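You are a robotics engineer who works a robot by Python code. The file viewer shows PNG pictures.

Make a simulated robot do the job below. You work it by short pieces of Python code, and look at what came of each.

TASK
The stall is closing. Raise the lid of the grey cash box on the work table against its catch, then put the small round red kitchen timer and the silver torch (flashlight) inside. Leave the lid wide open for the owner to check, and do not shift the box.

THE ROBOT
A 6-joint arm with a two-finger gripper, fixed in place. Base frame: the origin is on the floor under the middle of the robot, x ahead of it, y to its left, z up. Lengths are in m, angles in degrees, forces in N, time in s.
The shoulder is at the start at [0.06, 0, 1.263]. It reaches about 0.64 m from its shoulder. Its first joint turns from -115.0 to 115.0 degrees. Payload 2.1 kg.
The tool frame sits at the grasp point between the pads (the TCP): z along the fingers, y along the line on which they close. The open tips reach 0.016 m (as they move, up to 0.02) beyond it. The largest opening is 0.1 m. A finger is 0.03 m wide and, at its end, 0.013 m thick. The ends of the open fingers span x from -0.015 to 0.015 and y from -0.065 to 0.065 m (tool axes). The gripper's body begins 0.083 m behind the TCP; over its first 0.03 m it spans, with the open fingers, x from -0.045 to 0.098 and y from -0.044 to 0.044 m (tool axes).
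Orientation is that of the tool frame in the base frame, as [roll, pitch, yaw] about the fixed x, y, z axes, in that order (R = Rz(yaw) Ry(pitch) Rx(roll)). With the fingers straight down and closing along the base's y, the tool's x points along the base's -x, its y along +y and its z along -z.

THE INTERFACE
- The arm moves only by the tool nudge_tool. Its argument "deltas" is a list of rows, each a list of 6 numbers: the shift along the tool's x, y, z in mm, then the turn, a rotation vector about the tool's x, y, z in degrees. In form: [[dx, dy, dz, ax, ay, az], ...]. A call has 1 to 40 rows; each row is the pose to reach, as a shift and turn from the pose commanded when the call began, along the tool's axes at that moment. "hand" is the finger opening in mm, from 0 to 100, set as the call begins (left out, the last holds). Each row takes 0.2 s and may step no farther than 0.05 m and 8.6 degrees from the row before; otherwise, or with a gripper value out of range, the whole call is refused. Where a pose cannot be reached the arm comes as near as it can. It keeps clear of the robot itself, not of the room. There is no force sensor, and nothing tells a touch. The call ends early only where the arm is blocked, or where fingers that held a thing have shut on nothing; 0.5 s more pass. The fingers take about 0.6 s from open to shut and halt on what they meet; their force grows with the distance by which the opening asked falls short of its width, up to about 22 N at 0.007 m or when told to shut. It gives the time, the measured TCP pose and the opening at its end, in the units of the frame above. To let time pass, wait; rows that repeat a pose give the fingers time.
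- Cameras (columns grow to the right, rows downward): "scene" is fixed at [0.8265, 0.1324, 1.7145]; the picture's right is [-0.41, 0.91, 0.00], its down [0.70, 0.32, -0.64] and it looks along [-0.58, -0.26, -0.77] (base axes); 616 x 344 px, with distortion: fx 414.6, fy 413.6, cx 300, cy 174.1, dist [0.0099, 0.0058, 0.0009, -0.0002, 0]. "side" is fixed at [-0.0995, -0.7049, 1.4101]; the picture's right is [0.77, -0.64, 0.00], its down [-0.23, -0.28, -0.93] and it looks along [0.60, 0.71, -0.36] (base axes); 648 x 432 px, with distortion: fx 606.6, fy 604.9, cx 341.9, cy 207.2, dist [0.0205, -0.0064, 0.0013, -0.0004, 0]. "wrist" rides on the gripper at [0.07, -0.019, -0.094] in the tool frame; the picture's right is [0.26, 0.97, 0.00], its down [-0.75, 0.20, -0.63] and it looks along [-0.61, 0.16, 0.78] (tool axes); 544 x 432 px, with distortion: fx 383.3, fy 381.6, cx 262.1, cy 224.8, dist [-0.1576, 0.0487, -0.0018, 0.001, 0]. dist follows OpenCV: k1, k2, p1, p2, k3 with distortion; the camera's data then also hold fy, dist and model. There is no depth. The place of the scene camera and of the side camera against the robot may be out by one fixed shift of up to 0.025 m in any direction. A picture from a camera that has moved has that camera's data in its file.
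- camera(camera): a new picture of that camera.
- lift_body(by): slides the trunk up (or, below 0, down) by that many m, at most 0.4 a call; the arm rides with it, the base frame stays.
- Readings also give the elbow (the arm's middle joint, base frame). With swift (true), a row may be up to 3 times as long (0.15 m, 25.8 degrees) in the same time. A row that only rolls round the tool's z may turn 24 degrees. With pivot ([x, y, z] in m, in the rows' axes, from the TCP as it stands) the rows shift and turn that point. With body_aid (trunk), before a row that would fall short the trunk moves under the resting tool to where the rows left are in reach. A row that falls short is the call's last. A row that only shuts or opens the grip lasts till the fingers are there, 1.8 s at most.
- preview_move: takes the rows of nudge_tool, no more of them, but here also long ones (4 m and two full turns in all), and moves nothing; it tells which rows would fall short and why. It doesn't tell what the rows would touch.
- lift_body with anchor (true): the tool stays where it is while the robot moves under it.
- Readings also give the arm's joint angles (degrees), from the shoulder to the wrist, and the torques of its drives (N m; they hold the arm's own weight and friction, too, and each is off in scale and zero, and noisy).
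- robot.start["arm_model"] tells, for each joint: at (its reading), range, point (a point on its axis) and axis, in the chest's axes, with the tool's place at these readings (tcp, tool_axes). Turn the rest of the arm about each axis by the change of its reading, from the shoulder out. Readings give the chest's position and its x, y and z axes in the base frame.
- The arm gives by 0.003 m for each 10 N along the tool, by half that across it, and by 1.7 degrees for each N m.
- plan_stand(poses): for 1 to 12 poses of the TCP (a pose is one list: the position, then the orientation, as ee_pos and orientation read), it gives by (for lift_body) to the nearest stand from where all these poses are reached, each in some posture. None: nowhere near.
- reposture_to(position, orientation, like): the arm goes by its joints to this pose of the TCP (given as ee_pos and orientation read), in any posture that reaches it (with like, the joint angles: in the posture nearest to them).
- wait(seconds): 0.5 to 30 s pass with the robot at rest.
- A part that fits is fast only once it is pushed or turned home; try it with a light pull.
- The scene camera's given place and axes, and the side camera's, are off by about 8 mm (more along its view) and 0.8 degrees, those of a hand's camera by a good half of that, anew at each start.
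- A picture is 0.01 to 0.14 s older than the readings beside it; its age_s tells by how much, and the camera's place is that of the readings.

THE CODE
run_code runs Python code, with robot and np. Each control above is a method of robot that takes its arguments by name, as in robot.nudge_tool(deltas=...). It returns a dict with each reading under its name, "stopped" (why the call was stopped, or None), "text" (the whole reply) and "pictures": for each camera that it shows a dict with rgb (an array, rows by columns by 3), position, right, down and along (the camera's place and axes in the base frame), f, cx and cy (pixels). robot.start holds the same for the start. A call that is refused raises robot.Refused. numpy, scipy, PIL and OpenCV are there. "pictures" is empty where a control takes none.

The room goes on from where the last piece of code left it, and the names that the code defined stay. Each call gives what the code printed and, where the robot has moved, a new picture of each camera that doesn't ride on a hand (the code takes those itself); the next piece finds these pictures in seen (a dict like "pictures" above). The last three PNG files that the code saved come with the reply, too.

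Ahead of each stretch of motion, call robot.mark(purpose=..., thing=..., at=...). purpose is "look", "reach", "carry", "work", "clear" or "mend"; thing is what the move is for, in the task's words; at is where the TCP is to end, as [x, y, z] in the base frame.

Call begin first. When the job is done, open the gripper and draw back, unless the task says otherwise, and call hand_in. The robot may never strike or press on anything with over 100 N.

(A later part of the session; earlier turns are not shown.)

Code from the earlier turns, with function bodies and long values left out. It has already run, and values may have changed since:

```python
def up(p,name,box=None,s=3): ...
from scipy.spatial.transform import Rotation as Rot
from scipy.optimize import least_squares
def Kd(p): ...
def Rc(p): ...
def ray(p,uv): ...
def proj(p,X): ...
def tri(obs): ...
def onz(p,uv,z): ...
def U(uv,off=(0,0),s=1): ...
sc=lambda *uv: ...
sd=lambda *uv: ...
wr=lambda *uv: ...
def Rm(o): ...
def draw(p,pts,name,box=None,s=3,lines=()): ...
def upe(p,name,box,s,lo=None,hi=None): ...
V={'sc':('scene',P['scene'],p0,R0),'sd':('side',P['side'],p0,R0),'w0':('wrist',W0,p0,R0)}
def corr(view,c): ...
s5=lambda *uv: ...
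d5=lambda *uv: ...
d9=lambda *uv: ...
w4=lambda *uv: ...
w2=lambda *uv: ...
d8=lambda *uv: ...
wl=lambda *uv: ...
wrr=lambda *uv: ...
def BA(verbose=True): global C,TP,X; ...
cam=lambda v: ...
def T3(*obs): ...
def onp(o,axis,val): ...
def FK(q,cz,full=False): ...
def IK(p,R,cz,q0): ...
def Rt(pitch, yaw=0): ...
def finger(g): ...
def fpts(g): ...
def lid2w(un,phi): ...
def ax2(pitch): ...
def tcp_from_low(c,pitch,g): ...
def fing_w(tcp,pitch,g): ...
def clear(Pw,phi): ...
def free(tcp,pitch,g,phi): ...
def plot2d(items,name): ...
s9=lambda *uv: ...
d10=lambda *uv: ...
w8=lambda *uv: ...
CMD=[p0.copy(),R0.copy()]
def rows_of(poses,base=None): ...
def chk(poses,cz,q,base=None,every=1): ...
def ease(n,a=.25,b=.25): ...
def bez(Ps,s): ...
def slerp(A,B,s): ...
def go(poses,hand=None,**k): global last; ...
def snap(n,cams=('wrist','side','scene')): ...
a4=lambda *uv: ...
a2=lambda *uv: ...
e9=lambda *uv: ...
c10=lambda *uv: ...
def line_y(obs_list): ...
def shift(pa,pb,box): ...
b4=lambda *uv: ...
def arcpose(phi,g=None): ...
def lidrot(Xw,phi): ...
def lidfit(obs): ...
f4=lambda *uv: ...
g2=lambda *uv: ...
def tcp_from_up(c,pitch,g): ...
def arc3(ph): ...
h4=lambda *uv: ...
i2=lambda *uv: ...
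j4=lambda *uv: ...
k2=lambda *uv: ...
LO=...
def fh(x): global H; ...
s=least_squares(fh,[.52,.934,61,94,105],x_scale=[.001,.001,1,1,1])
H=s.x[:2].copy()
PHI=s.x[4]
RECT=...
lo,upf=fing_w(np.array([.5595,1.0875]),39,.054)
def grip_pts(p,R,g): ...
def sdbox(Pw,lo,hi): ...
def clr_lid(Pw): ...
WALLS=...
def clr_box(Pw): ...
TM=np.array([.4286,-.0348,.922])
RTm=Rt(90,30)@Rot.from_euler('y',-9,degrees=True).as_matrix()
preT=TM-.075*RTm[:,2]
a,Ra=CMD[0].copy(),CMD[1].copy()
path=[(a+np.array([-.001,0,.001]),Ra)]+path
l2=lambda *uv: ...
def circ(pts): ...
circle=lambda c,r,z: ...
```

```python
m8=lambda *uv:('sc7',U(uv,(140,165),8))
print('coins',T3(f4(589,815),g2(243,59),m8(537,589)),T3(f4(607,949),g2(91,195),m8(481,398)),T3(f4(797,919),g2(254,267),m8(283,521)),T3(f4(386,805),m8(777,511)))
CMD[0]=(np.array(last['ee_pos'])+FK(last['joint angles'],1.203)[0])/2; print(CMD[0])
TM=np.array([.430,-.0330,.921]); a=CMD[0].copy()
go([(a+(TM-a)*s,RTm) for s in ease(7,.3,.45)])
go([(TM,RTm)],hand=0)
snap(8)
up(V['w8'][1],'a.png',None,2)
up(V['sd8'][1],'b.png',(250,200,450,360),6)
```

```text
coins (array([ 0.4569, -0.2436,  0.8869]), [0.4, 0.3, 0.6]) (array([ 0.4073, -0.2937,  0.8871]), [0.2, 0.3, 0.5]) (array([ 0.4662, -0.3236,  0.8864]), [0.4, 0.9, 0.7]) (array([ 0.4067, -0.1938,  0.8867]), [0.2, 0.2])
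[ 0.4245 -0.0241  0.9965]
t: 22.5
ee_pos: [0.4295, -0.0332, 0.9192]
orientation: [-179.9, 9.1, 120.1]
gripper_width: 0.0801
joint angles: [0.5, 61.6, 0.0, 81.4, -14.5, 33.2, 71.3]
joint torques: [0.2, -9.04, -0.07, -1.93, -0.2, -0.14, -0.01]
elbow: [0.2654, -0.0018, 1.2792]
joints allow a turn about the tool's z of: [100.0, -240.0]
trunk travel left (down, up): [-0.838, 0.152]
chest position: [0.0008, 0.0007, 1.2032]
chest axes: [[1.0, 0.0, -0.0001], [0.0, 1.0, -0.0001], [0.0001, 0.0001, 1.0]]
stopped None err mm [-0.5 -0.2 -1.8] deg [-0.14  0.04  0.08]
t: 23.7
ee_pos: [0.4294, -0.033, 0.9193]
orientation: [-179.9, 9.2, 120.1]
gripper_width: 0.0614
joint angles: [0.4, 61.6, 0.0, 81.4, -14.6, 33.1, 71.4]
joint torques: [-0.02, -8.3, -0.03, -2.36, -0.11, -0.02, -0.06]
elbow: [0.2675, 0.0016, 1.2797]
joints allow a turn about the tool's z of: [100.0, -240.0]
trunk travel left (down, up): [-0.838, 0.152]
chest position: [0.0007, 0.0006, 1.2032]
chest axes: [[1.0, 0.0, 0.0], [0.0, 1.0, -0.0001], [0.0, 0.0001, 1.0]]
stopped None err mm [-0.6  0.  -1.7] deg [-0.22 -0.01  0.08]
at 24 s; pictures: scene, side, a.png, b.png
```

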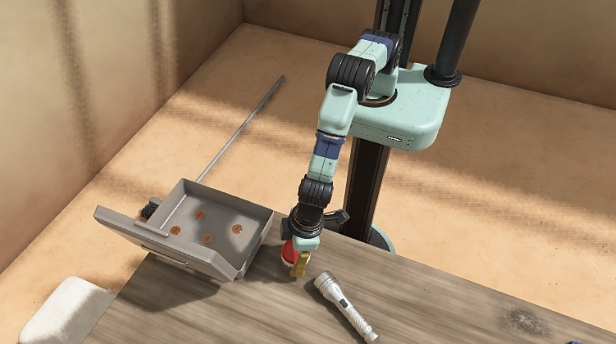

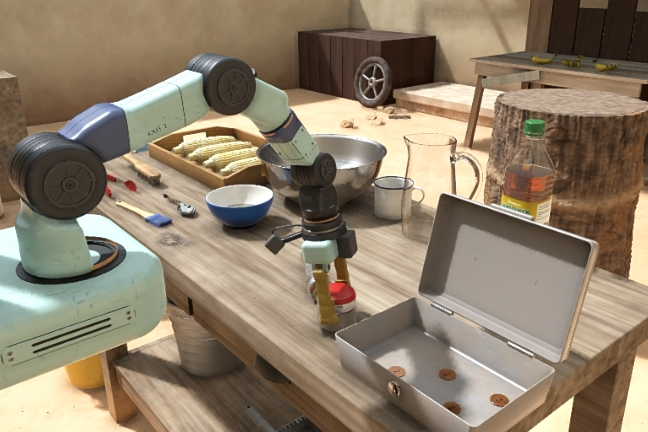

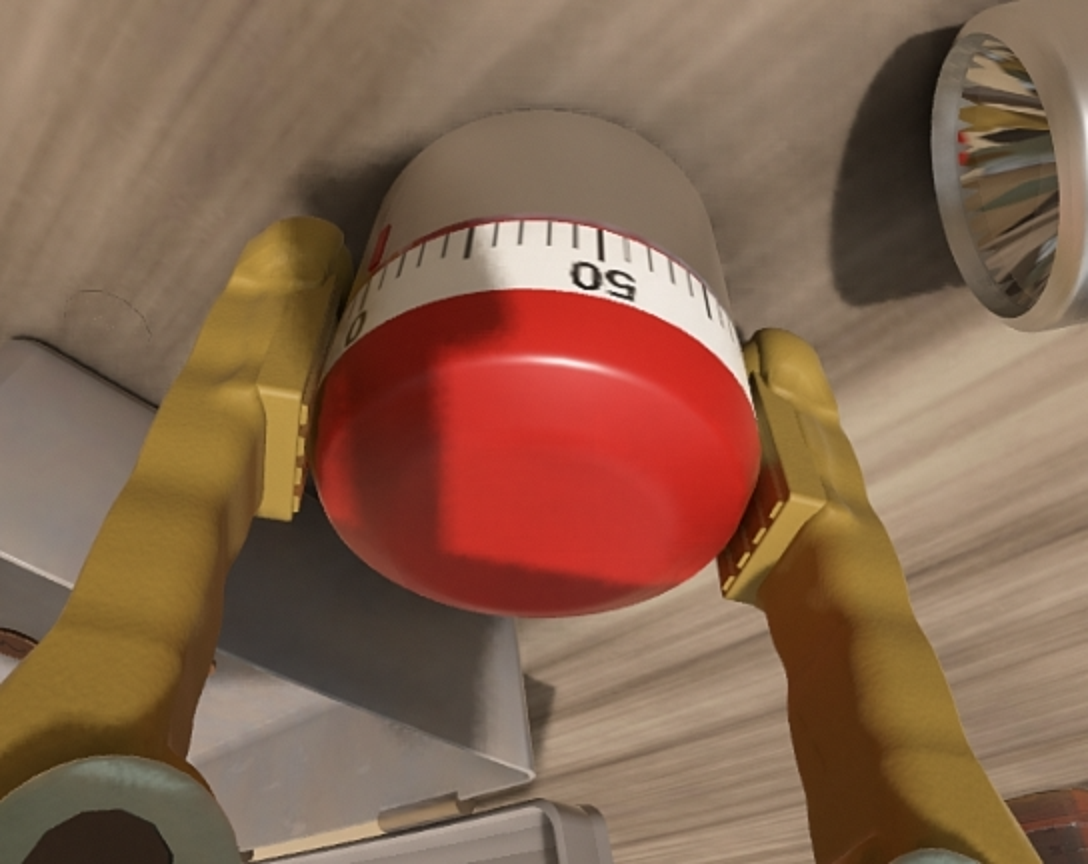

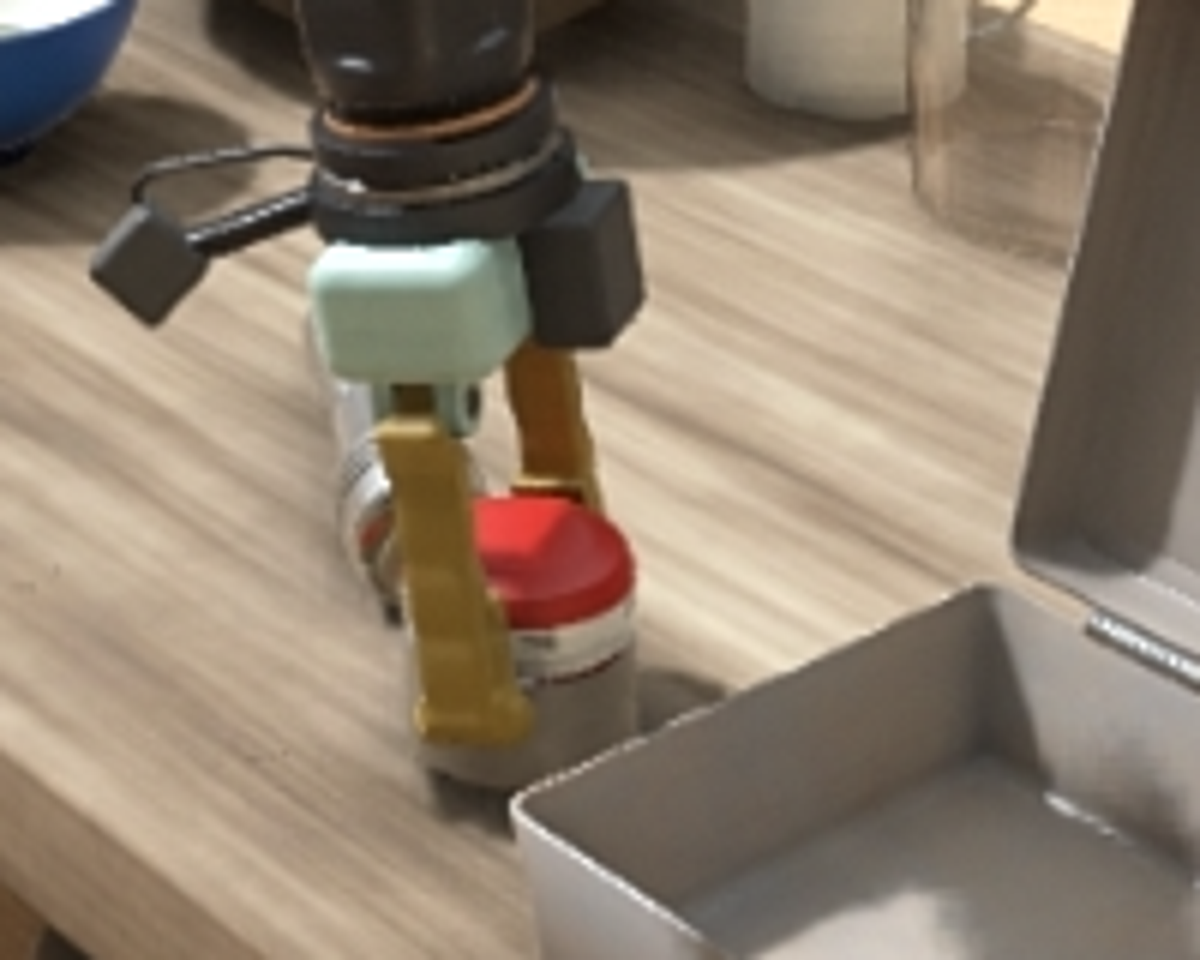

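```python
def rounded(Wp,rad):
    Wp=[np.array(w,float) for w in Wp]; pts=[Wp[0]]
    for i in range(1,len(Wp)-1):
        r=rad[i-1]; a=Wp[i]+(Wp[i-1]-Wp[i])/np.linalg.norm(Wp[i-1]-Wp[i])*r; b=Wp[i]+(Wp[i+1]-Wp[i])/np.linalg.norm(Wp[i+1]-Wp[i])*r
        pts+=[bez([a,Wp[i],b],s) for s in np.linspace(0,1,20)]
    pts=np.array(pts+[Wp[-1]]); L=np.r_[0,np.cumsum(np.linalg.norm(np.diff(pts,axis=0),axis=1))]
    return lambda s:np.array([np.interp(s*L[-1],L,pts[:,k]) for k in range(3)])
PT=np.array([.456,-.176,.9262])
cv=rounded([TM,TM+[0,0,.083],[PT[0],PT[1],TM[2]+.083],PT],[.06,.04])
path=[(cv(s),RTm) for s in ease(19,.22,.42)]
tim=lambda p:np.array(circle(p,.032,p[2]-.041)+circle(p,.032,p[2]-.02)+circle(p,.032,p[2]))
print([round(clr_box(tim(p))*1000) for p,R in path]); print([round(clr_box(grip_pts(p,R,.072))*1000) for p,R in path]); print([round(clr_lid(grip_pts(p,R,.072))*1000) for p,R in path])
chk(path,1.203,last['joint angles'],every=3)
pv=robot.preview_move(deltas=rows_of(path))['text']; print(pv)
if 'every row' in pv and min(clr_box(tim(p)) for p,R in path)>.008 and min(clr_lid(grip_pts(p,R,.072)) for p,R in path)>.01:
    robot.mark(purpose='carry',thing='small round red kitchen timer',at=list(map(float,PT)))
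    go(path)
    snap(9)
    up(V['w9'][1],'a.png',None,2)
    up(V['sd9'][1],'b.png',(320,230,540,420),6)
    up(V['sc9'][1],'c.png',(140,165,290,290),8)
```

```text
[54, 54, 54, 52, 45, 37, 30, 29, 29, 29, 28, 21, 15, 16, 16, 16, 16, 16, 16]
[46, 46, 46, 47, 50, 51, 52, 51, 48, 50, 47, 40, 28, 16, 5, 2, 2, 2, 2]
[93, 94, 96, 96, 93, 84, 70, 55, 42, 35, 35, 38, 38, 35, 33, 33, 34, 35, 35]
0 [ 0.43  -0.033  0.925] step 4 0.0 [  0.  61.  82. -14.  34.  71.] 0.0
3 [ 0.43  -0.035  0.965] step 18 0.0 [  1.  53.  84. -12.  39.  69.] 0.0
6 [ 0.437 -0.073  1.002] step 19 0.0 [  7.  50.  79. -10.  46.  60.] 0.0
9 [ 0.448 -0.13   1.004] step 19 0.0 [15. 55. 67. -8. 52. 50.] 0.0
12 [ 0.456 -0.174  0.98 ] step 17 0.0 [21. 66. 52. -7. 56. 43.] 0.0
15 [ 0.456 -0.176  0.943] step 10 0.0 [21. 73. 49. -7. 52. 43.] 0.0
18 [ 0.456 -0.176  0.926] step 3 0.0 [21. 76. 47. -7. 51. 43.] 0.0
every row is in reach
t: 27.9
ee_pos: [0.4554, -0.1763, 0.9241]
orientation: [-179.9, 9.2, 120.1]
gripper_width: 0.0614
joint angles: [21.1, 75.7, 0.0, 47.5, -7.5, 49.9, 43.2]
joint torques: [-0.33, -9.91, -0.07, -3.25, -0.21, -0.13, -0.02]
elbow: [0.2626, -0.0772, 1.2256]
joints allow a turn about the tool's z of: [130.0, -210.0]
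trunk travel left (down, up): [-0.838, 0.152]
chest position: [0.0011, 0.0004, 1.2032]
chest axes: [[1.0, 0.0, -0.0004], [0.0, 1.0, 0.0001], [0.0004, -0.0001, 1.0]]
stopped None err mm [-0.6 -0.3 -2.1] deg [-0.22 -0.01  0.08]
at 28 s; pictures: scene, side, a.png, b.png, c.png
```

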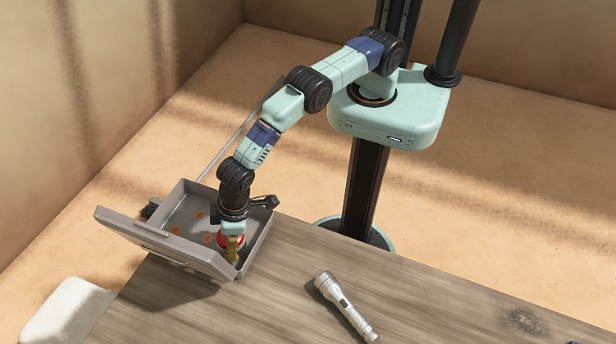

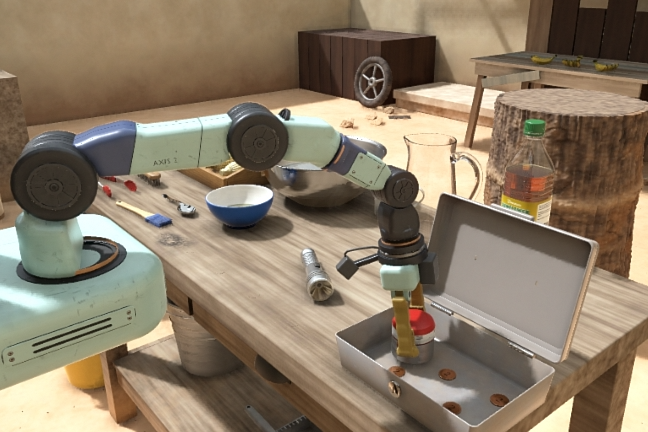

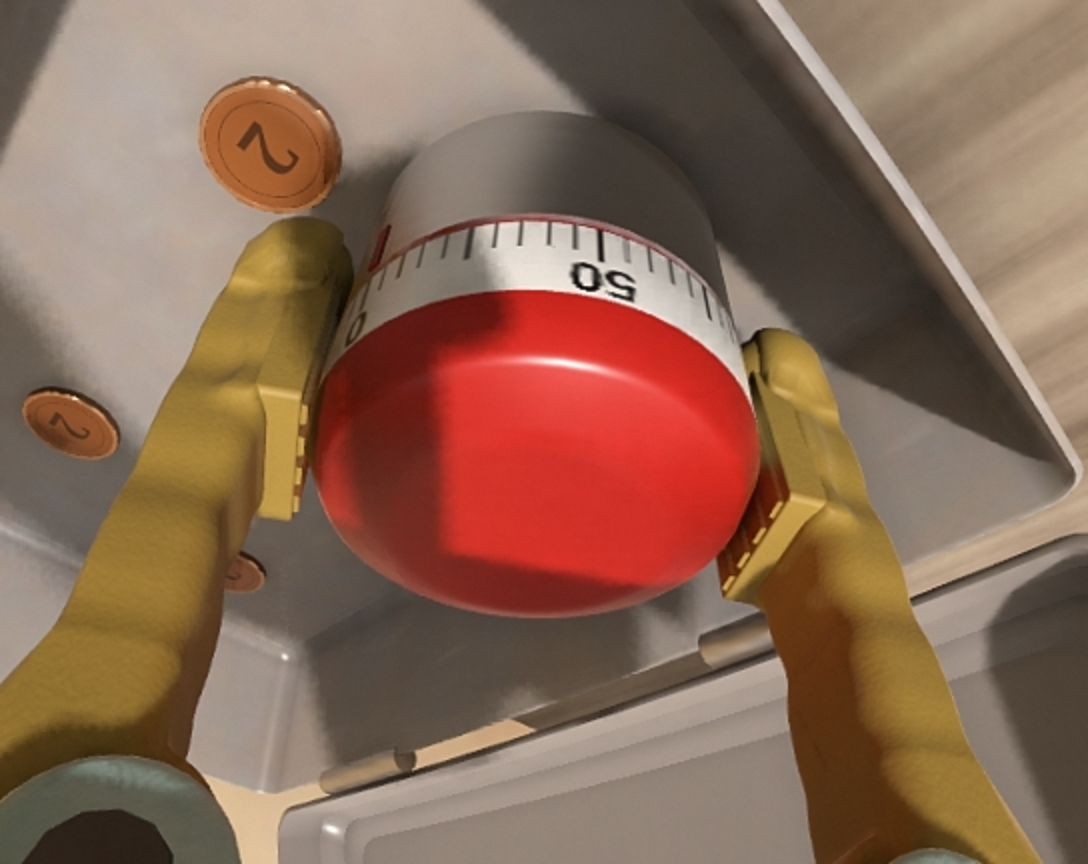

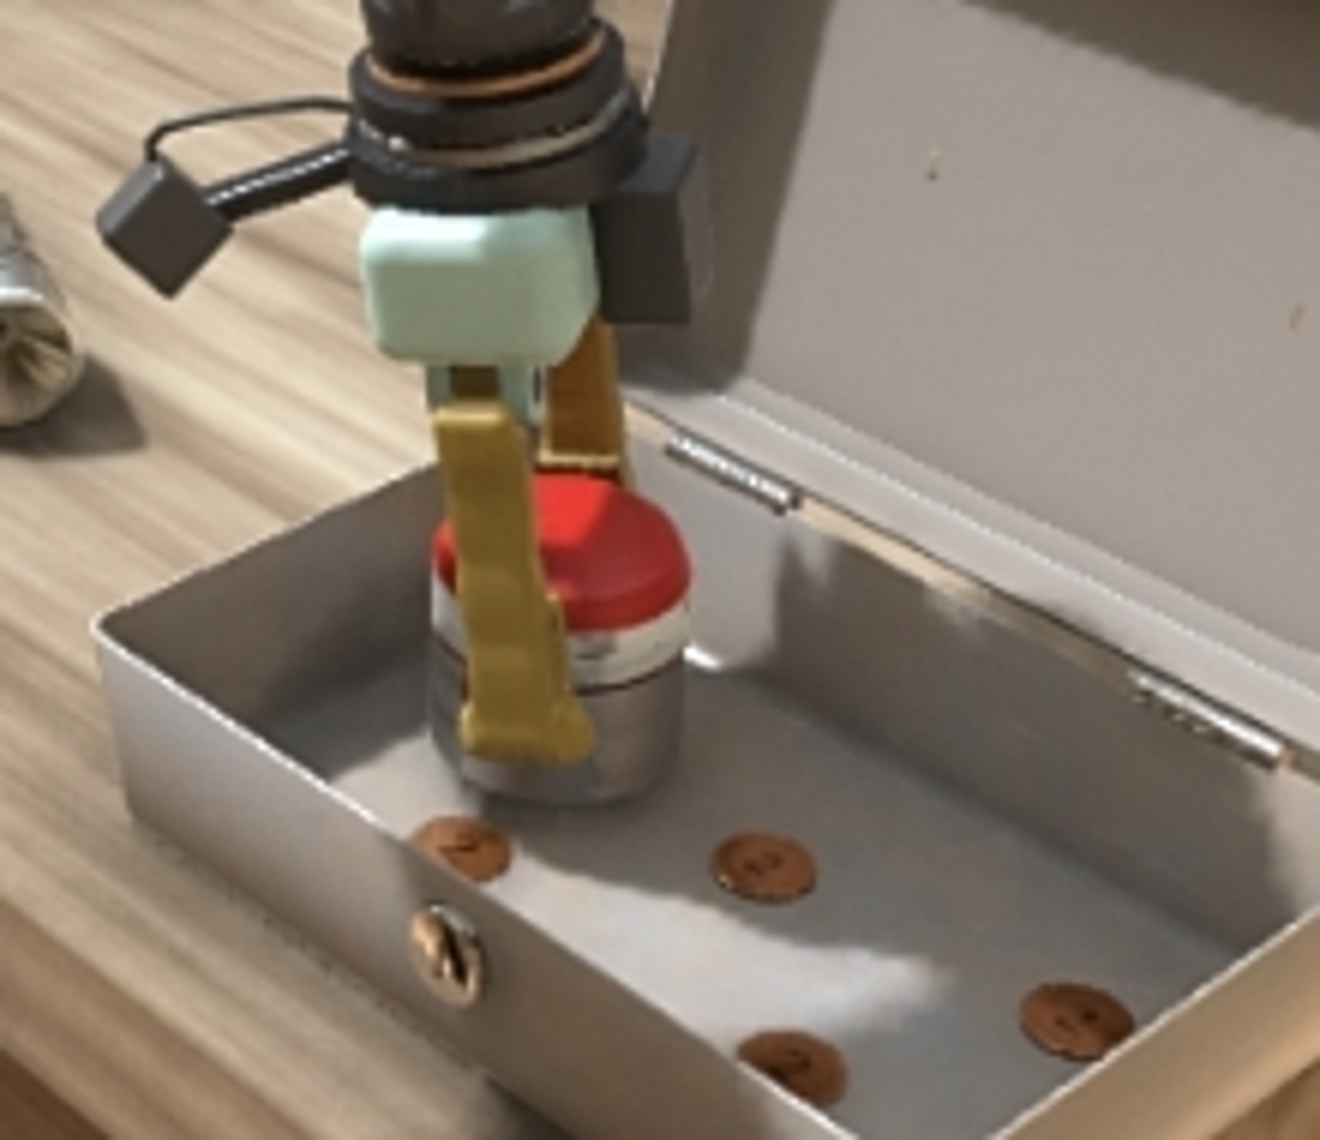

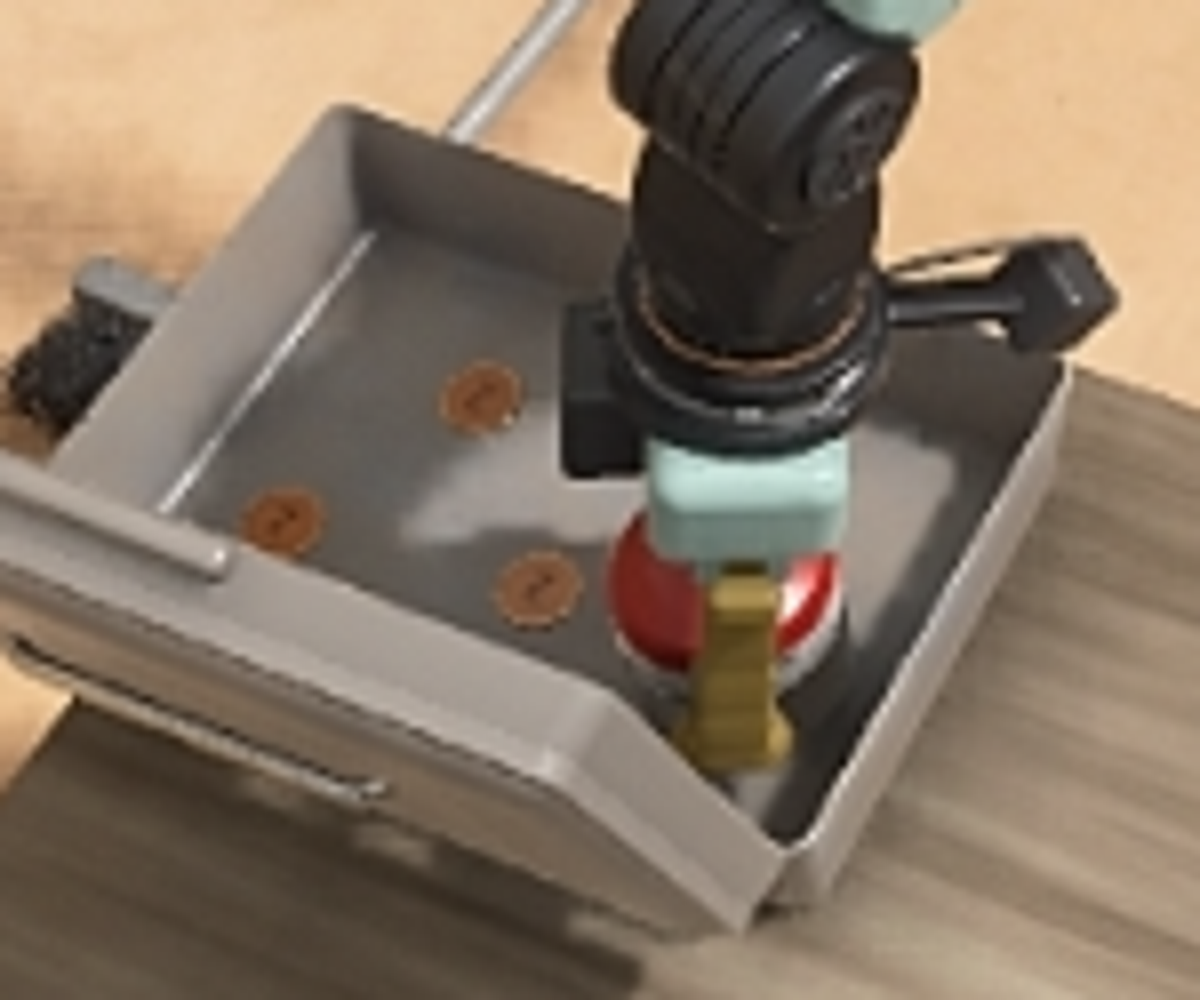

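```python
up(V['sd9'][1],'a.png',(285,235,355,320),12)
print('tail',T3(s9(935,1035),d10(226,190)))
print('switch',T3(s9(662,705),d10(325,298),w8(810,730)))
print('head',T3(s9(460,464),w8(603,487)),T3(w8(603,487),('sd9',(321.5,291))), onp(s9(393,520),2,.902),onp(s9(527,407),2,.902))
HD=np.array([.4455,.0335,.902]); TL=np.array([.527,.173,.896])
def torch_lines(HD,TL):
    e=(TL-HD); L=np.linalg.norm(e); e/=L; b=np.cross(e,[0,0,1]); b/=np.linalg.norm(b); c=np.cross(b,e)
    return [[HD+e*d+r*(np.cos(t)*b+np.sin(t)*c) for t in np.linspace(0,2*np.pi,25)] for d,r in[(0,.022),(.028,.022),(.055,.0145),(.09,.0145),(.125,.0145),(L,.015)]]
draw(cam('sd9'),[],'b.png',(285,235,355,320),12,torch_lines(HD,TL))
draw(cam('sc9'),[],'c.png',(295,255,400,344),11,torch_lines(HD,TL))
```

```text
tail (array([0.5268, 0.1726, 0.8991]), [0.6, 0.6])
switch (array([0.4902, 0.096 , 0.9173]), [0.4, 1.1, 0.9])
head (array([0.4501, 0.0336, 0.9086]), [0.8, 0.8]) (array([0.4567, 0.0395, 0.8976]), [0.1, 0.1]) [0.4666 0.0229 0.902 ] [0.4277 0.0412 0.902 ]
at 28 s; pictures: a.png, b.png, c.png
```

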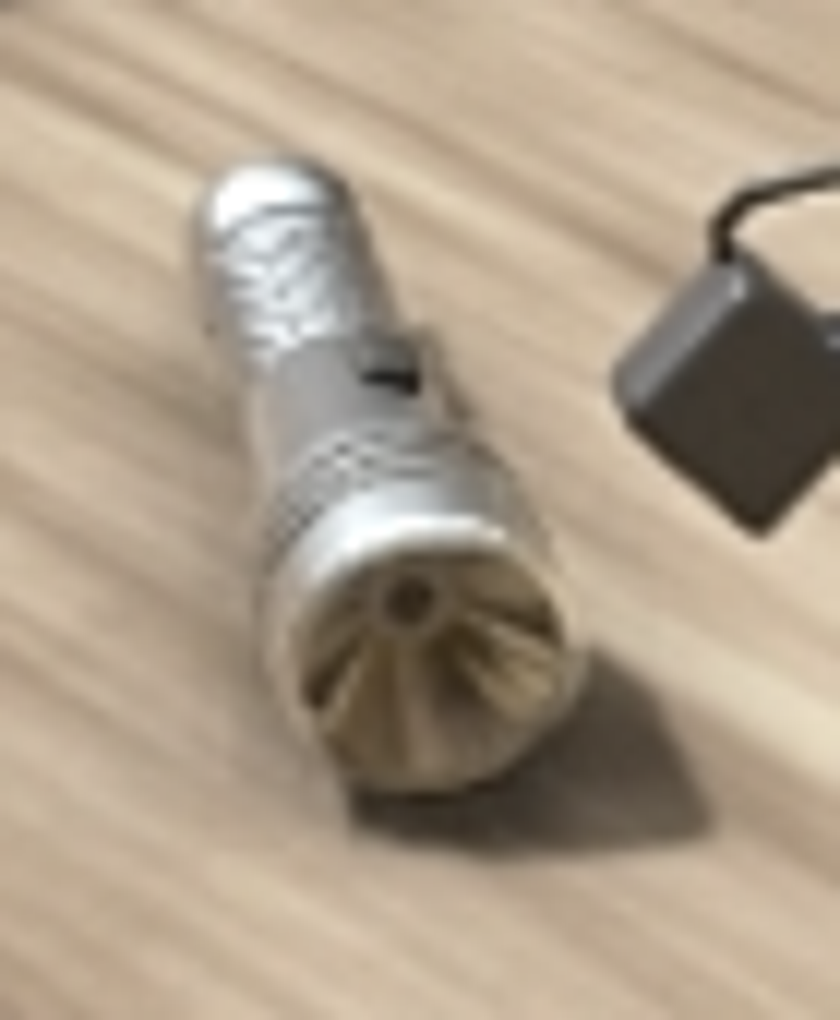

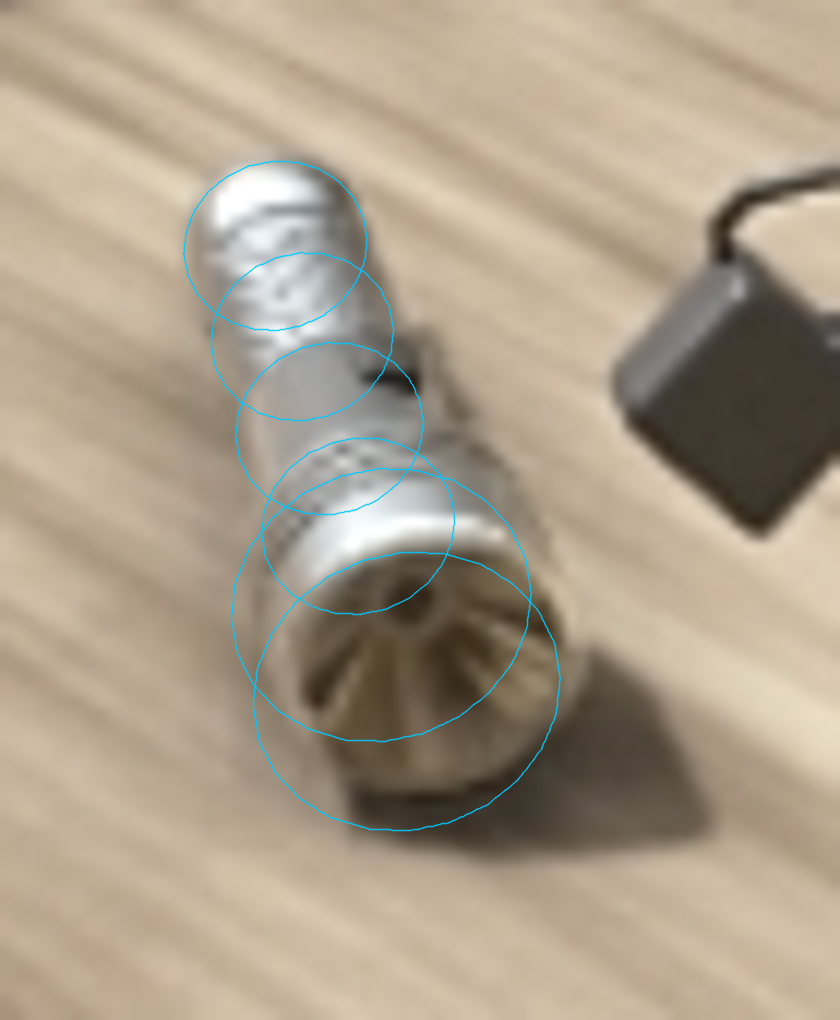

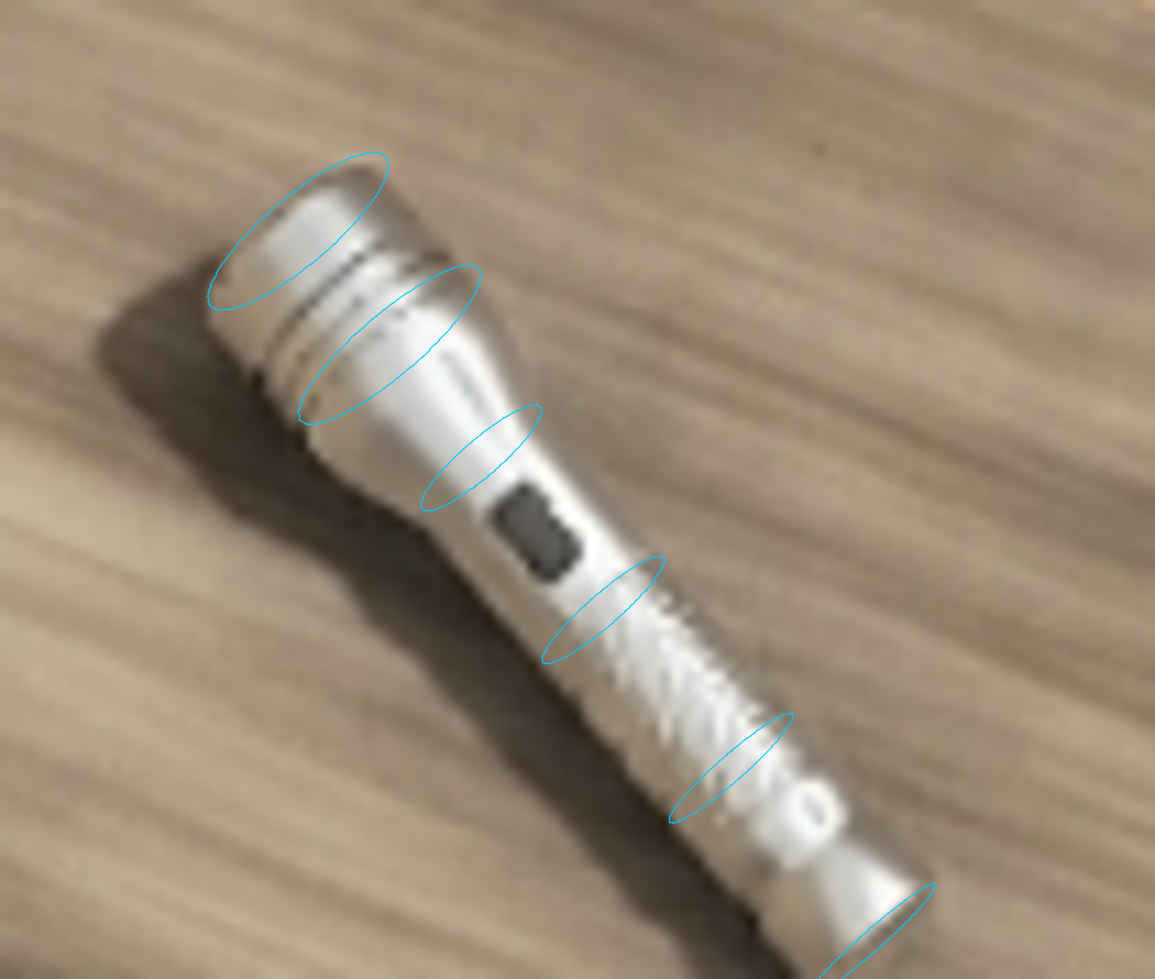

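```python
HD=np.array([.450,.034,.905]); TL=np.array([.526,.172,.897]); e=(TL-HD)/np.linalg.norm(TL-HD)
yawT=np.degrees(np.arctan2(e[1],e[0]))-90; print(yawT)
def Rtor(yaw,tilt,lean=3): return Rot.from_euler('z',yaw,degrees=True).as_matrix()@Rot.from_euler('x',lean,degrees=True).as_matrix()@Rt(90-tilt)
RG=Rtor(yawT,12.5); print(RG)
BC=HD+e*.092; TG=BC-RG[:,2]*.0105; preG=TG-.06*RG[:,2]; print(TG,IK(TG,RG,1.203,last['joint angles']))
a=PT-[0,0,.0007]
cv=rounded([a,a+[-.003,0,.082],preG+[0,0,.04],preG],[.04,.038])
ss=ease(17,.25,.25)
path=[(cv(s),slerp(RTm,RG,np.interp(s,[0,.13,.22,.85,.97,1],[0,0,.1,.92,1,1]))) for s in ss]
def clr_timer(Pw,c=PT):
    d=np.c_[np.hypot(Pw[:,0]-c[0],Pw[:,1]-c[1])-.0315,Pw[:,2]-.948]; return (np.linalg.norm(np.maximum(d,0),axis=1)+np.minimum(d.max(1),0)).min()
cl=np.array([[f(grip_pts(p,R,.069))*1000 for p,R in path] for f in(clr_box,clr_lid,clr_timer)]).round(); print(cl)
chk(path,1.203,last['joint angles'],every=2)
pv=robot.preview_move(deltas=rows_of(path+[(TG,RG)]))['text']; print(pv)
if 'every row' in pv and cl.min()>=2:
    robot.mark(purpose='clear',thing='small round red kitchen timer',at=list(map(float,a)))
    go([(a,RTm)],hand=69)
    if last['gripper_width']<.067: go([(a,RTm)],hand=69)
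    robot.mark(purpose='reach',thing='silver torch',at=list(map(float,TG)))
    go(path)
    snap(10)
    draw(cam('w10'),[],'a.png',None,2,torch_lines(HD,TL))
    up(V['sd10'][1],'b.png',(260,180,620,432),4)
```

```text
-28.842660135412075
[[ 0.4817  0.8497  0.2142]
 [ 0.8747 -0.4809 -0.0597]
 [ 0.0523  0.2161 -0.975 ]]
[0.4921 0.1151 0.9106] (array([-18.5206,  80.1988,   0.    ,  43.1028,  -9.9102,  46.442 ,
       143.8756]), np.float64(4.417157800604885e-13))
[[  3.   4.  16.  37.  52.  49.  52.  62.  84. 111. 133. 155. 178. 198.
  204. 203. 202.]
 [ 36.  35.  38.  41.  34.  26.  31.  50.  71.  91. 112. 135. 160. 181.
  191. 192. 191.]
 [  2.   2.   3.  23.  38.  41.  52.  75. 103. 133. 159. 182. 205. 226.
  234. 234. 231.]]
0 [ 0.456 -0.176  0.932] step 6 0.0 [21. 75. 48. -7. 51. 43.] 0.0
2 [ 0.455 -0.176  0.965] step 20 0.0 [21. 68. 51. -7. 53. 43.] 0.0
4 [ 0.455 -0.149  1.006] step 28 5.2 [18. 59. 59. -6. 55. 53.] 0.0
6 [ 0.46  -0.092  1.008] step 29 5.8 [11. 54. 68. -5. 51. 72.] 0.0
8 [ 0.466 -0.035  1.008] step 29 5.8 [ 3. 52. 72. -6. 48. 91.] 0.0
10 [0.471 0.022 1.009] step 29 5.8 [ -6.  52.  72.  -7.  47. 111.] 0.0
12 [0.476 0.079 1.009] step 29 5.8 [-14.  55.  67.  -8.  48. 132.] 0.0
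14 [0.479 0.116 0.988] step 19 2.0 [-19.  61.  60. -10.  49. 143.] 0.0
16 [0.479 0.119 0.969] step 6 0.0 [-20.  64.  59. -10.  46. 145.] 0.0
every row is in reach
t: 28.7
ee_pos: [0.4554, -0.1761, 0.9241]
orientation: [-179.9, 9.2, 120.1]
gripper_width: 0.0687
joint angles: [21.1, 75.9, 0.0, 47.1, -7.5, 50.1, 43.2]
joint torques: [0.05, -9.63, -0.08, -2.67, -0.15, -0.14, -0.05]
elbow: [0.2626, -0.0772, 1.2256]
joints allow a turn about the tool's z of: [130.0, -210.0]
trunk travel left (down, up): [-0.838, 0.152]
chest position: [0.0007, 0.0006, 1.2032]
chest axes: [[1.0, 0.0, 0.0], [0.0, 1.0, -0.0001], [0.0, 0.0001, 1.0]]
stopped None err mm [-0.6 -0.1 -1.4] deg [-0.22 -0.01  0.08]
t: 32.4
ee_pos: [0.4778, 0.119, 0.9681]
orientation: [167.7, -3.0, 61.1]
gripper_width: 0.0687
joint angles: [-19.6, 64.0, 0.0, 60.4, -10.3, 45.6, 145.4]
joint torques: [0.62, -9.9, 0.04, -2.61, -0.09, -0.3, -0.09]
elbow: [0.258, 0.0741, 1.2676]
joints allow a turn about the tool's z of: [20.0, -310.0]
trunk travel left (down, up): [-0.838, 0.152]
chest position: [0.0008, 0.0007, 1.2032]
chest axes: [[1.0, 0.0, -0.0001], [0.0, 1.0, -0.0002], [0.0001, 0.0002, 1.0]]
stopped None err mm [-1.4  0.3 -1. ] deg [ 0.1   0.17 -0.05]
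at 32 s; pictures: scene, side, a.png, b.png
```

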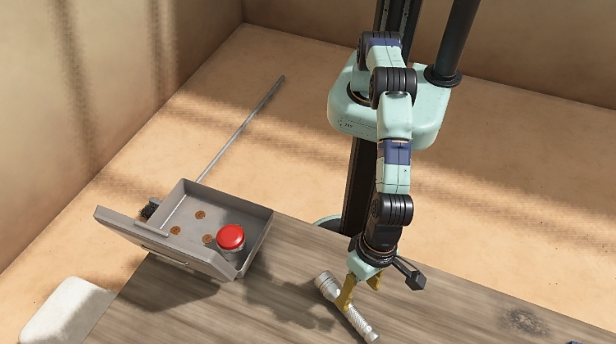

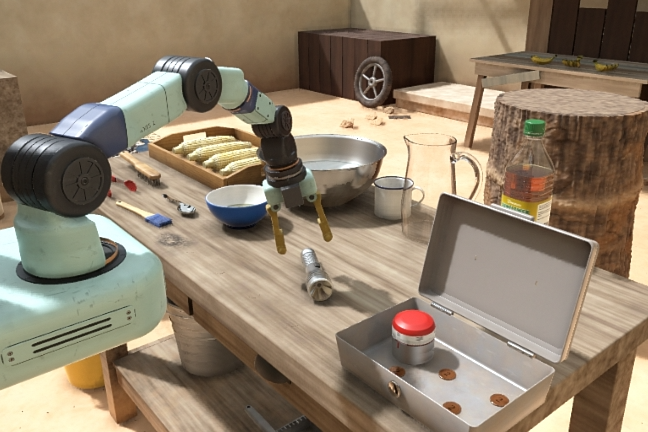

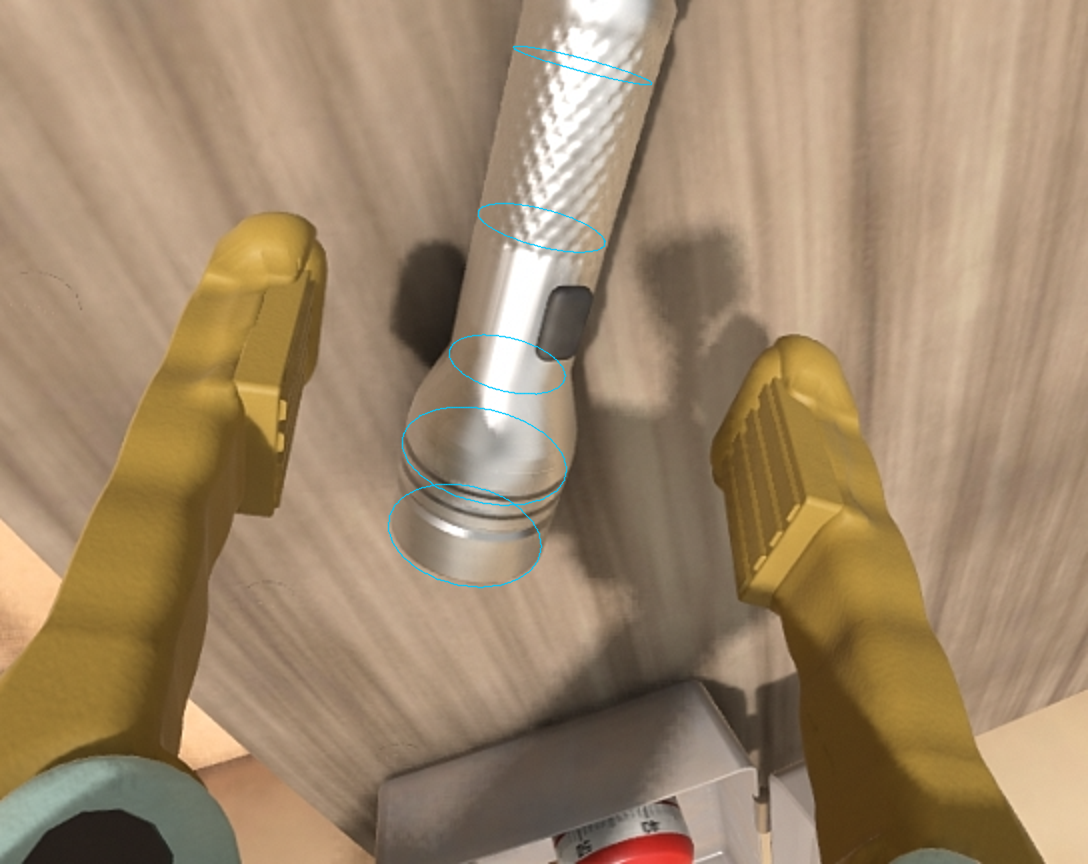

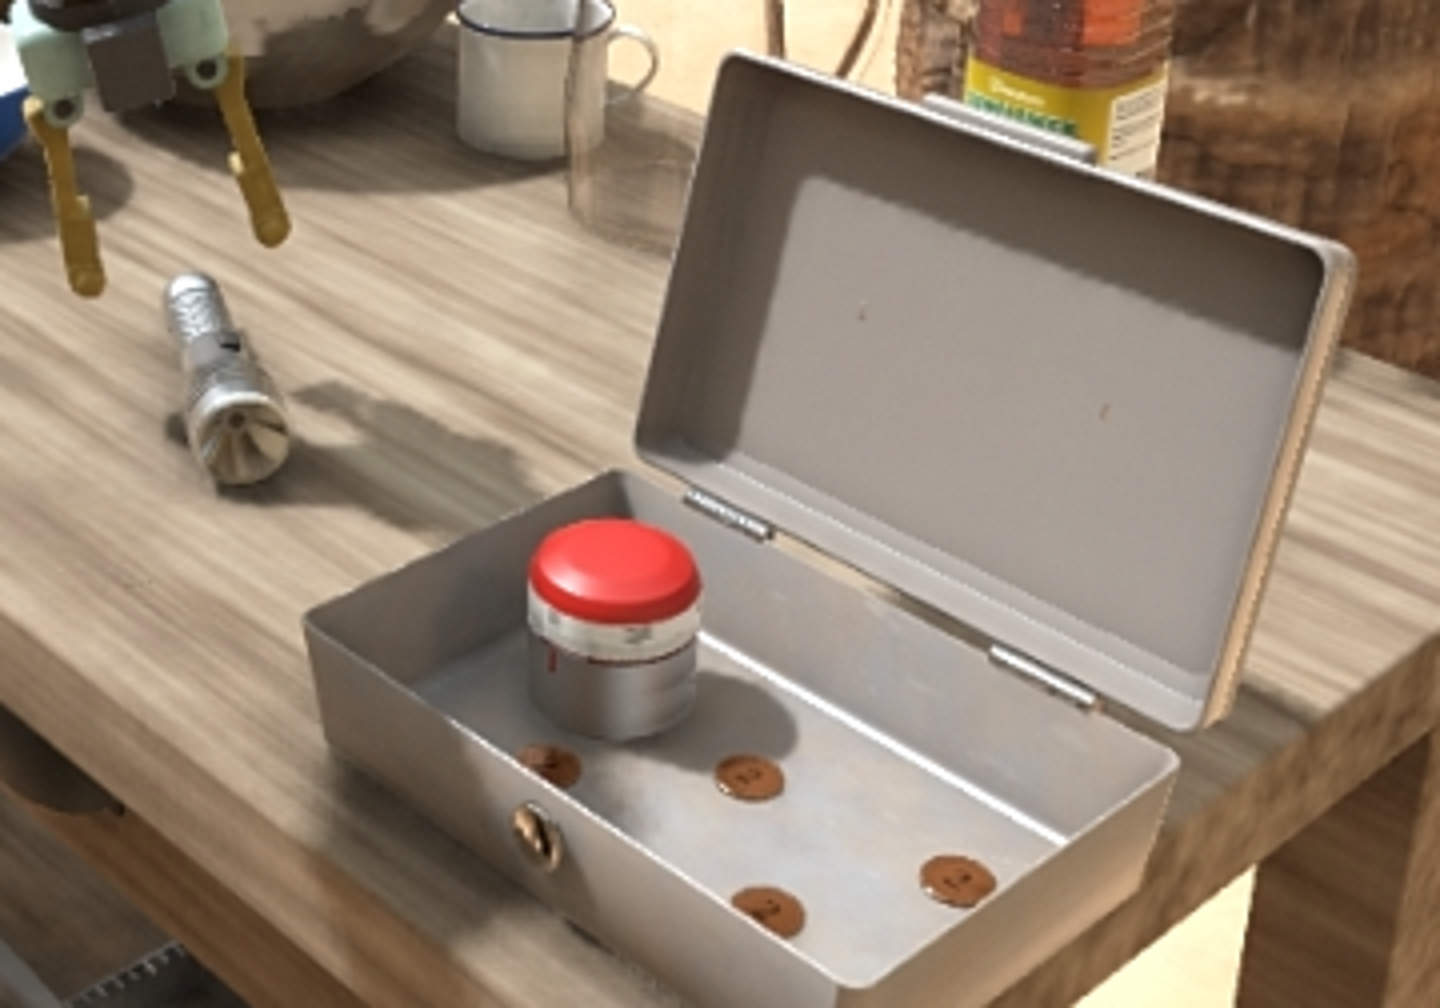

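```python
CMD[0]=CMD[0]+np.array([-.001,.0002,-.0013])
BC=HD+e*.096; TG=BC-RG[:,2]*.011; a=CMD[0].copy(); print(TG,grip_pts(TG,RG,.042)[:,2].min())
go([(a+(TG-a)*s,RG) for s in ease(7,.3,.5)],hand=42)
if abs(last['ee_pos'][2]-TG[2])<.004 and not last['stopped']:
    go([(TG,RG)],hand=0)
snap(11)
draw(cam('w11'),[],'a.png',None,2,torch_lines(HD,TL))
up(V['sd11'][1],'b.png',(265,200,375,320),8)
```

```text
[0.4939 0.1186 0.9109] 0.8837661215590022
t: 34.1
ee_pos: [0.495, 0.1179, 0.9119]
orientation: [167.7, -3.0, 61.1]
gripper_width: 0.042
joint angles: [-18.7, 81.7, 0.0, 39.5, -9.6, 48.6, 143.7]
joint torques: [-0.32, -9.5, -0.07, -2.97, -0.16, -0.18, 0.0]
elbow: [0.2682, 0.0737, 1.2025]
joints allow a turn about the tool's z of: [30.0, -310.0]
trunk travel left (down, up): [-0.838, 0.152]
chest position: [0.0009, 0.0008, 1.2032]
chest axes: [[1.0, 0.0, -0.0002], [0.0, 1.0, -0.0002], [0.0002, 0.0002, 1.0]]
stopped None err mm [ 1.1 -0.7  1. ] deg [ 0.1   0.17 -0.05]
t: 34.8
ee_pos: [0.495, 0.1178, 0.9117]
orientation: [167.5, -2.9, 61.1]
gripper_width: 0.0287
joint angles: [-18.7, 82.0, 0.0, 38.9, -9.5, 49.0, 143.5]
joint torques: [-0.03, -9.19, 0.04, -3.06, -0.24, -0.14, 0.01]
elbow: [0.2696, 0.0723, 1.2032]
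joints allow a turn about the tool's z of: [30.0, -310.0]
trunk travel left (down, up): [-0.838, 0.152]
chest position: [0.0008, 0.0008, 1.2032]
chest axes: [[1.0, 0.0, -0.0001], [0.0, 1.0, -0.0003], [0.0001, 0.0003, 1.0]]
stopped None err mm [ 1.1 -0.8  0.8] deg [-0.09  0.05 -0.06]
at 35 s; pictures: scene, side, a.png, b.png
```

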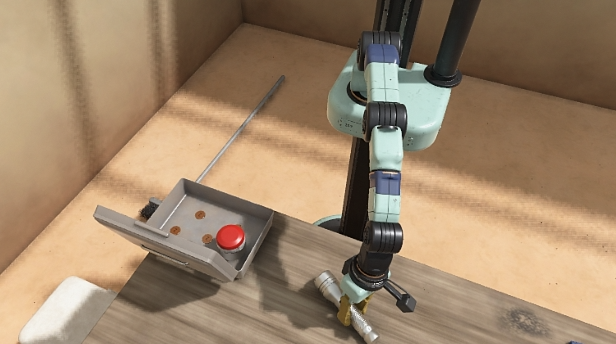

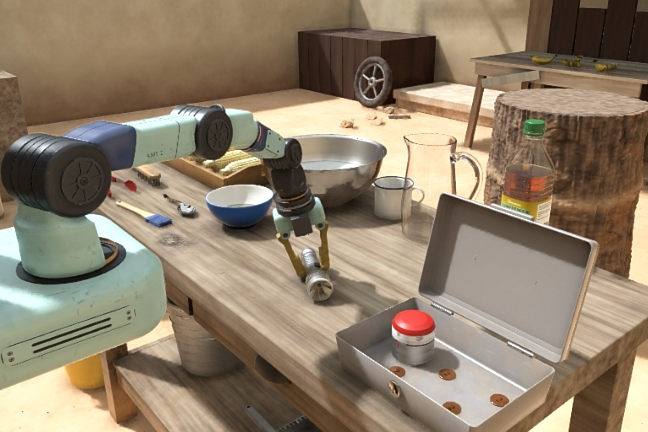

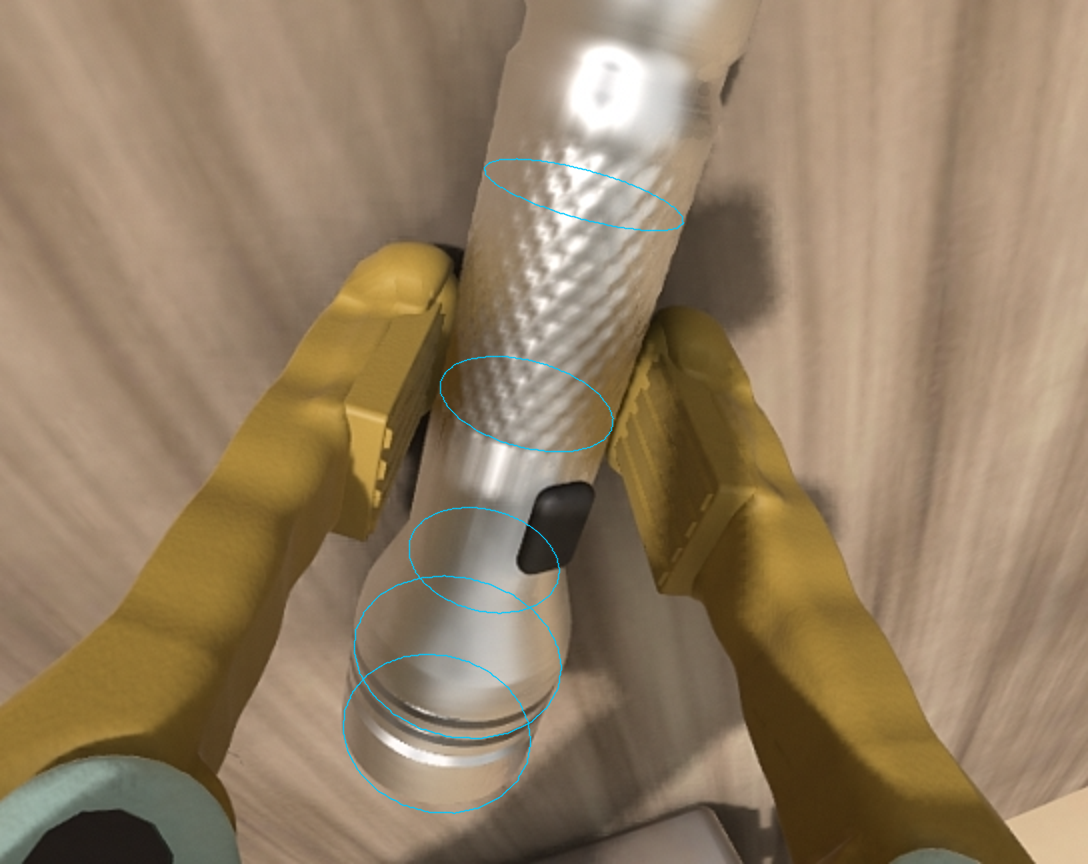

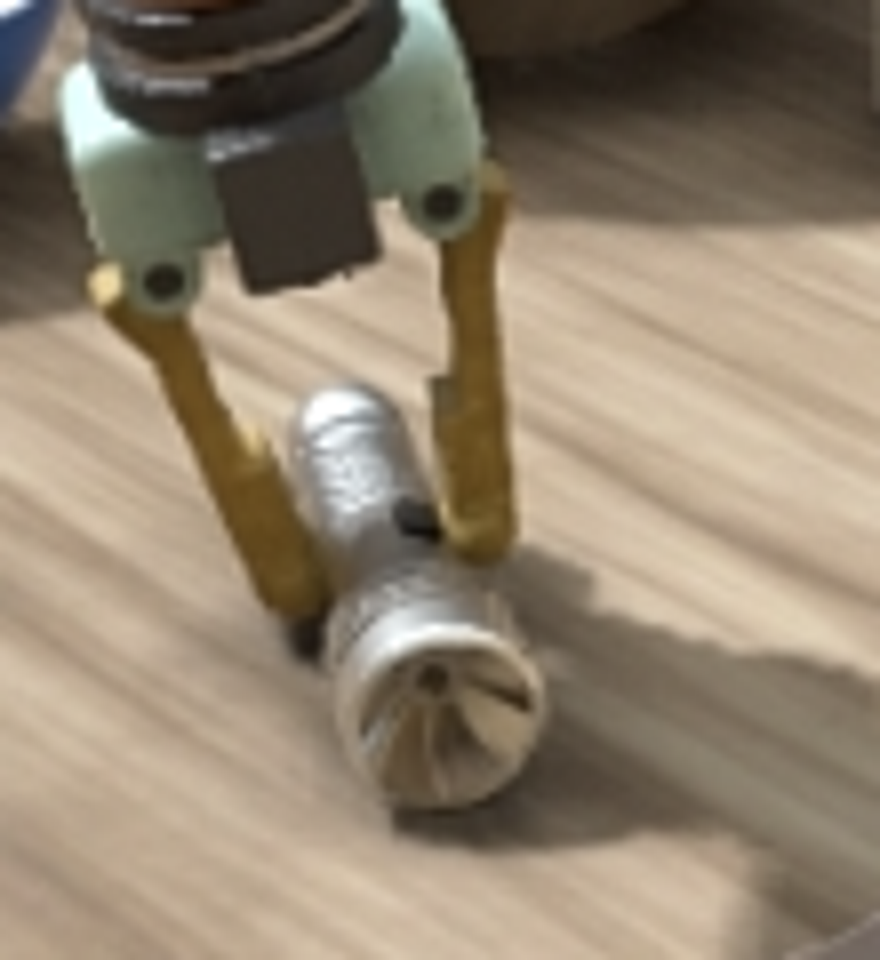

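```python
print('timer',T3(('sd10',U((616,556),(260,180),4)),('sc10',(230,235))))
TC=np.array([.456,-.176])
b_=np.cross(e,[0,0,1]); b_/=np.linalg.norm(b_); c_=np.cross(b_,e)
dd=np.linspace(0,.16,21); rr=np.interp(dd,[0,.032,.056,.16],[.0225,.0225,.015,.015])
TPW=np.array([HD+e*d+r*(np.cos(t)*b_+np.sin(t)*c_) for d,r in zip(dd,rr) for t in np.linspace(0,2*np.pi,33)[:-1]])
TPT=(TPW-TG)@RG
COINS=np.array([[.457,-.2436],[.4073,-.2937],[.466,-.3236],[.4067,-.1938]])
def clr_coin(Pw):
    return min((lambda d:(np.linalg.norm(np.maximum(d,0),axis=1)+np.minimum(d.max(1),0)).min())(np.c_[np.hypot(*(Pw[:,:2]-c).T)-.013,Pw[:,2]-.887]) for c in COINS)
out=[]
for yaw in range(6,34,3):
    R=Rtor(yaw,12.5); gp=grip_pts(np.zeros(3),R,.038); tp_=TPT@R.T
    for x in np.arange(.400,.425,.003):
        for y in np.arange(-.258,-.225,.004):
            p=np.array([x,y,TG[2]+.0045]); c=[clr_box(gp+p),clr_timer(gp+p,TC),clr_box(tp_+p),clr_timer(tp_+p,TC)]
            out.append([min(c)*1000,yaw,x,y,*np.array(c)*1000,clr_coin(tp_+p)*1000])
out=np.array(sorted(out,reverse=True)); print(out[:14].round(3))
```

```text
timer (array([ 0.456 , -0.1761,  0.9438]), [0.8, 0.8])
[[14.487 27.     0.418 -0.25  14.636 14.487 14.938 18.573 -0.782]
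 [14.105 33.     0.421 -0.254 18.518 16.059 14.105 22.997 -1.188]
 [13.772 30.     0.418 -0.25  15.035 13.772 14.832 21.139 -0.782]
 [13.724 27.     0.421 -0.25  17.599 13.724 14.938 15.925 -0.782]
 [13.715 24.     0.418 -0.25  14.355 15.375 13.715 16.072 -0.377]
 [13.301 24.     0.421 -0.25  17.317 14.727 13.715 13.301 -0.782]
 [13.221 33.     0.424 -0.254 21.494 15.304 13.221 20.441 -1.188]
 [13.15  27.     0.424 -0.25  20.573 13.15  14.938 13.321 -0.782]
 [12.889 30.     0.421 -0.25  18.    12.889 16.396 18.467 -0.782]
 [12.753 21.     0.418 -0.25  14.193 16.426 12.753 13.126 -0.595]
 [12.396 30.     0.424 -0.254 20.974 16.121 12.396 17.926 -1.188]
 [12.396 30.     0.421 -0.254 18.    16.759 12.396 20.453 -1.188]
 [12.396 30.     0.418 -0.254 15.035 17.573 12.396 23.028 -0.782]
 [12.299 33.     0.418 -0.25  15.551 13.242 12.299 23.299 -0.782]]
at 35 s; pictures: none, as the robot has not moved
```

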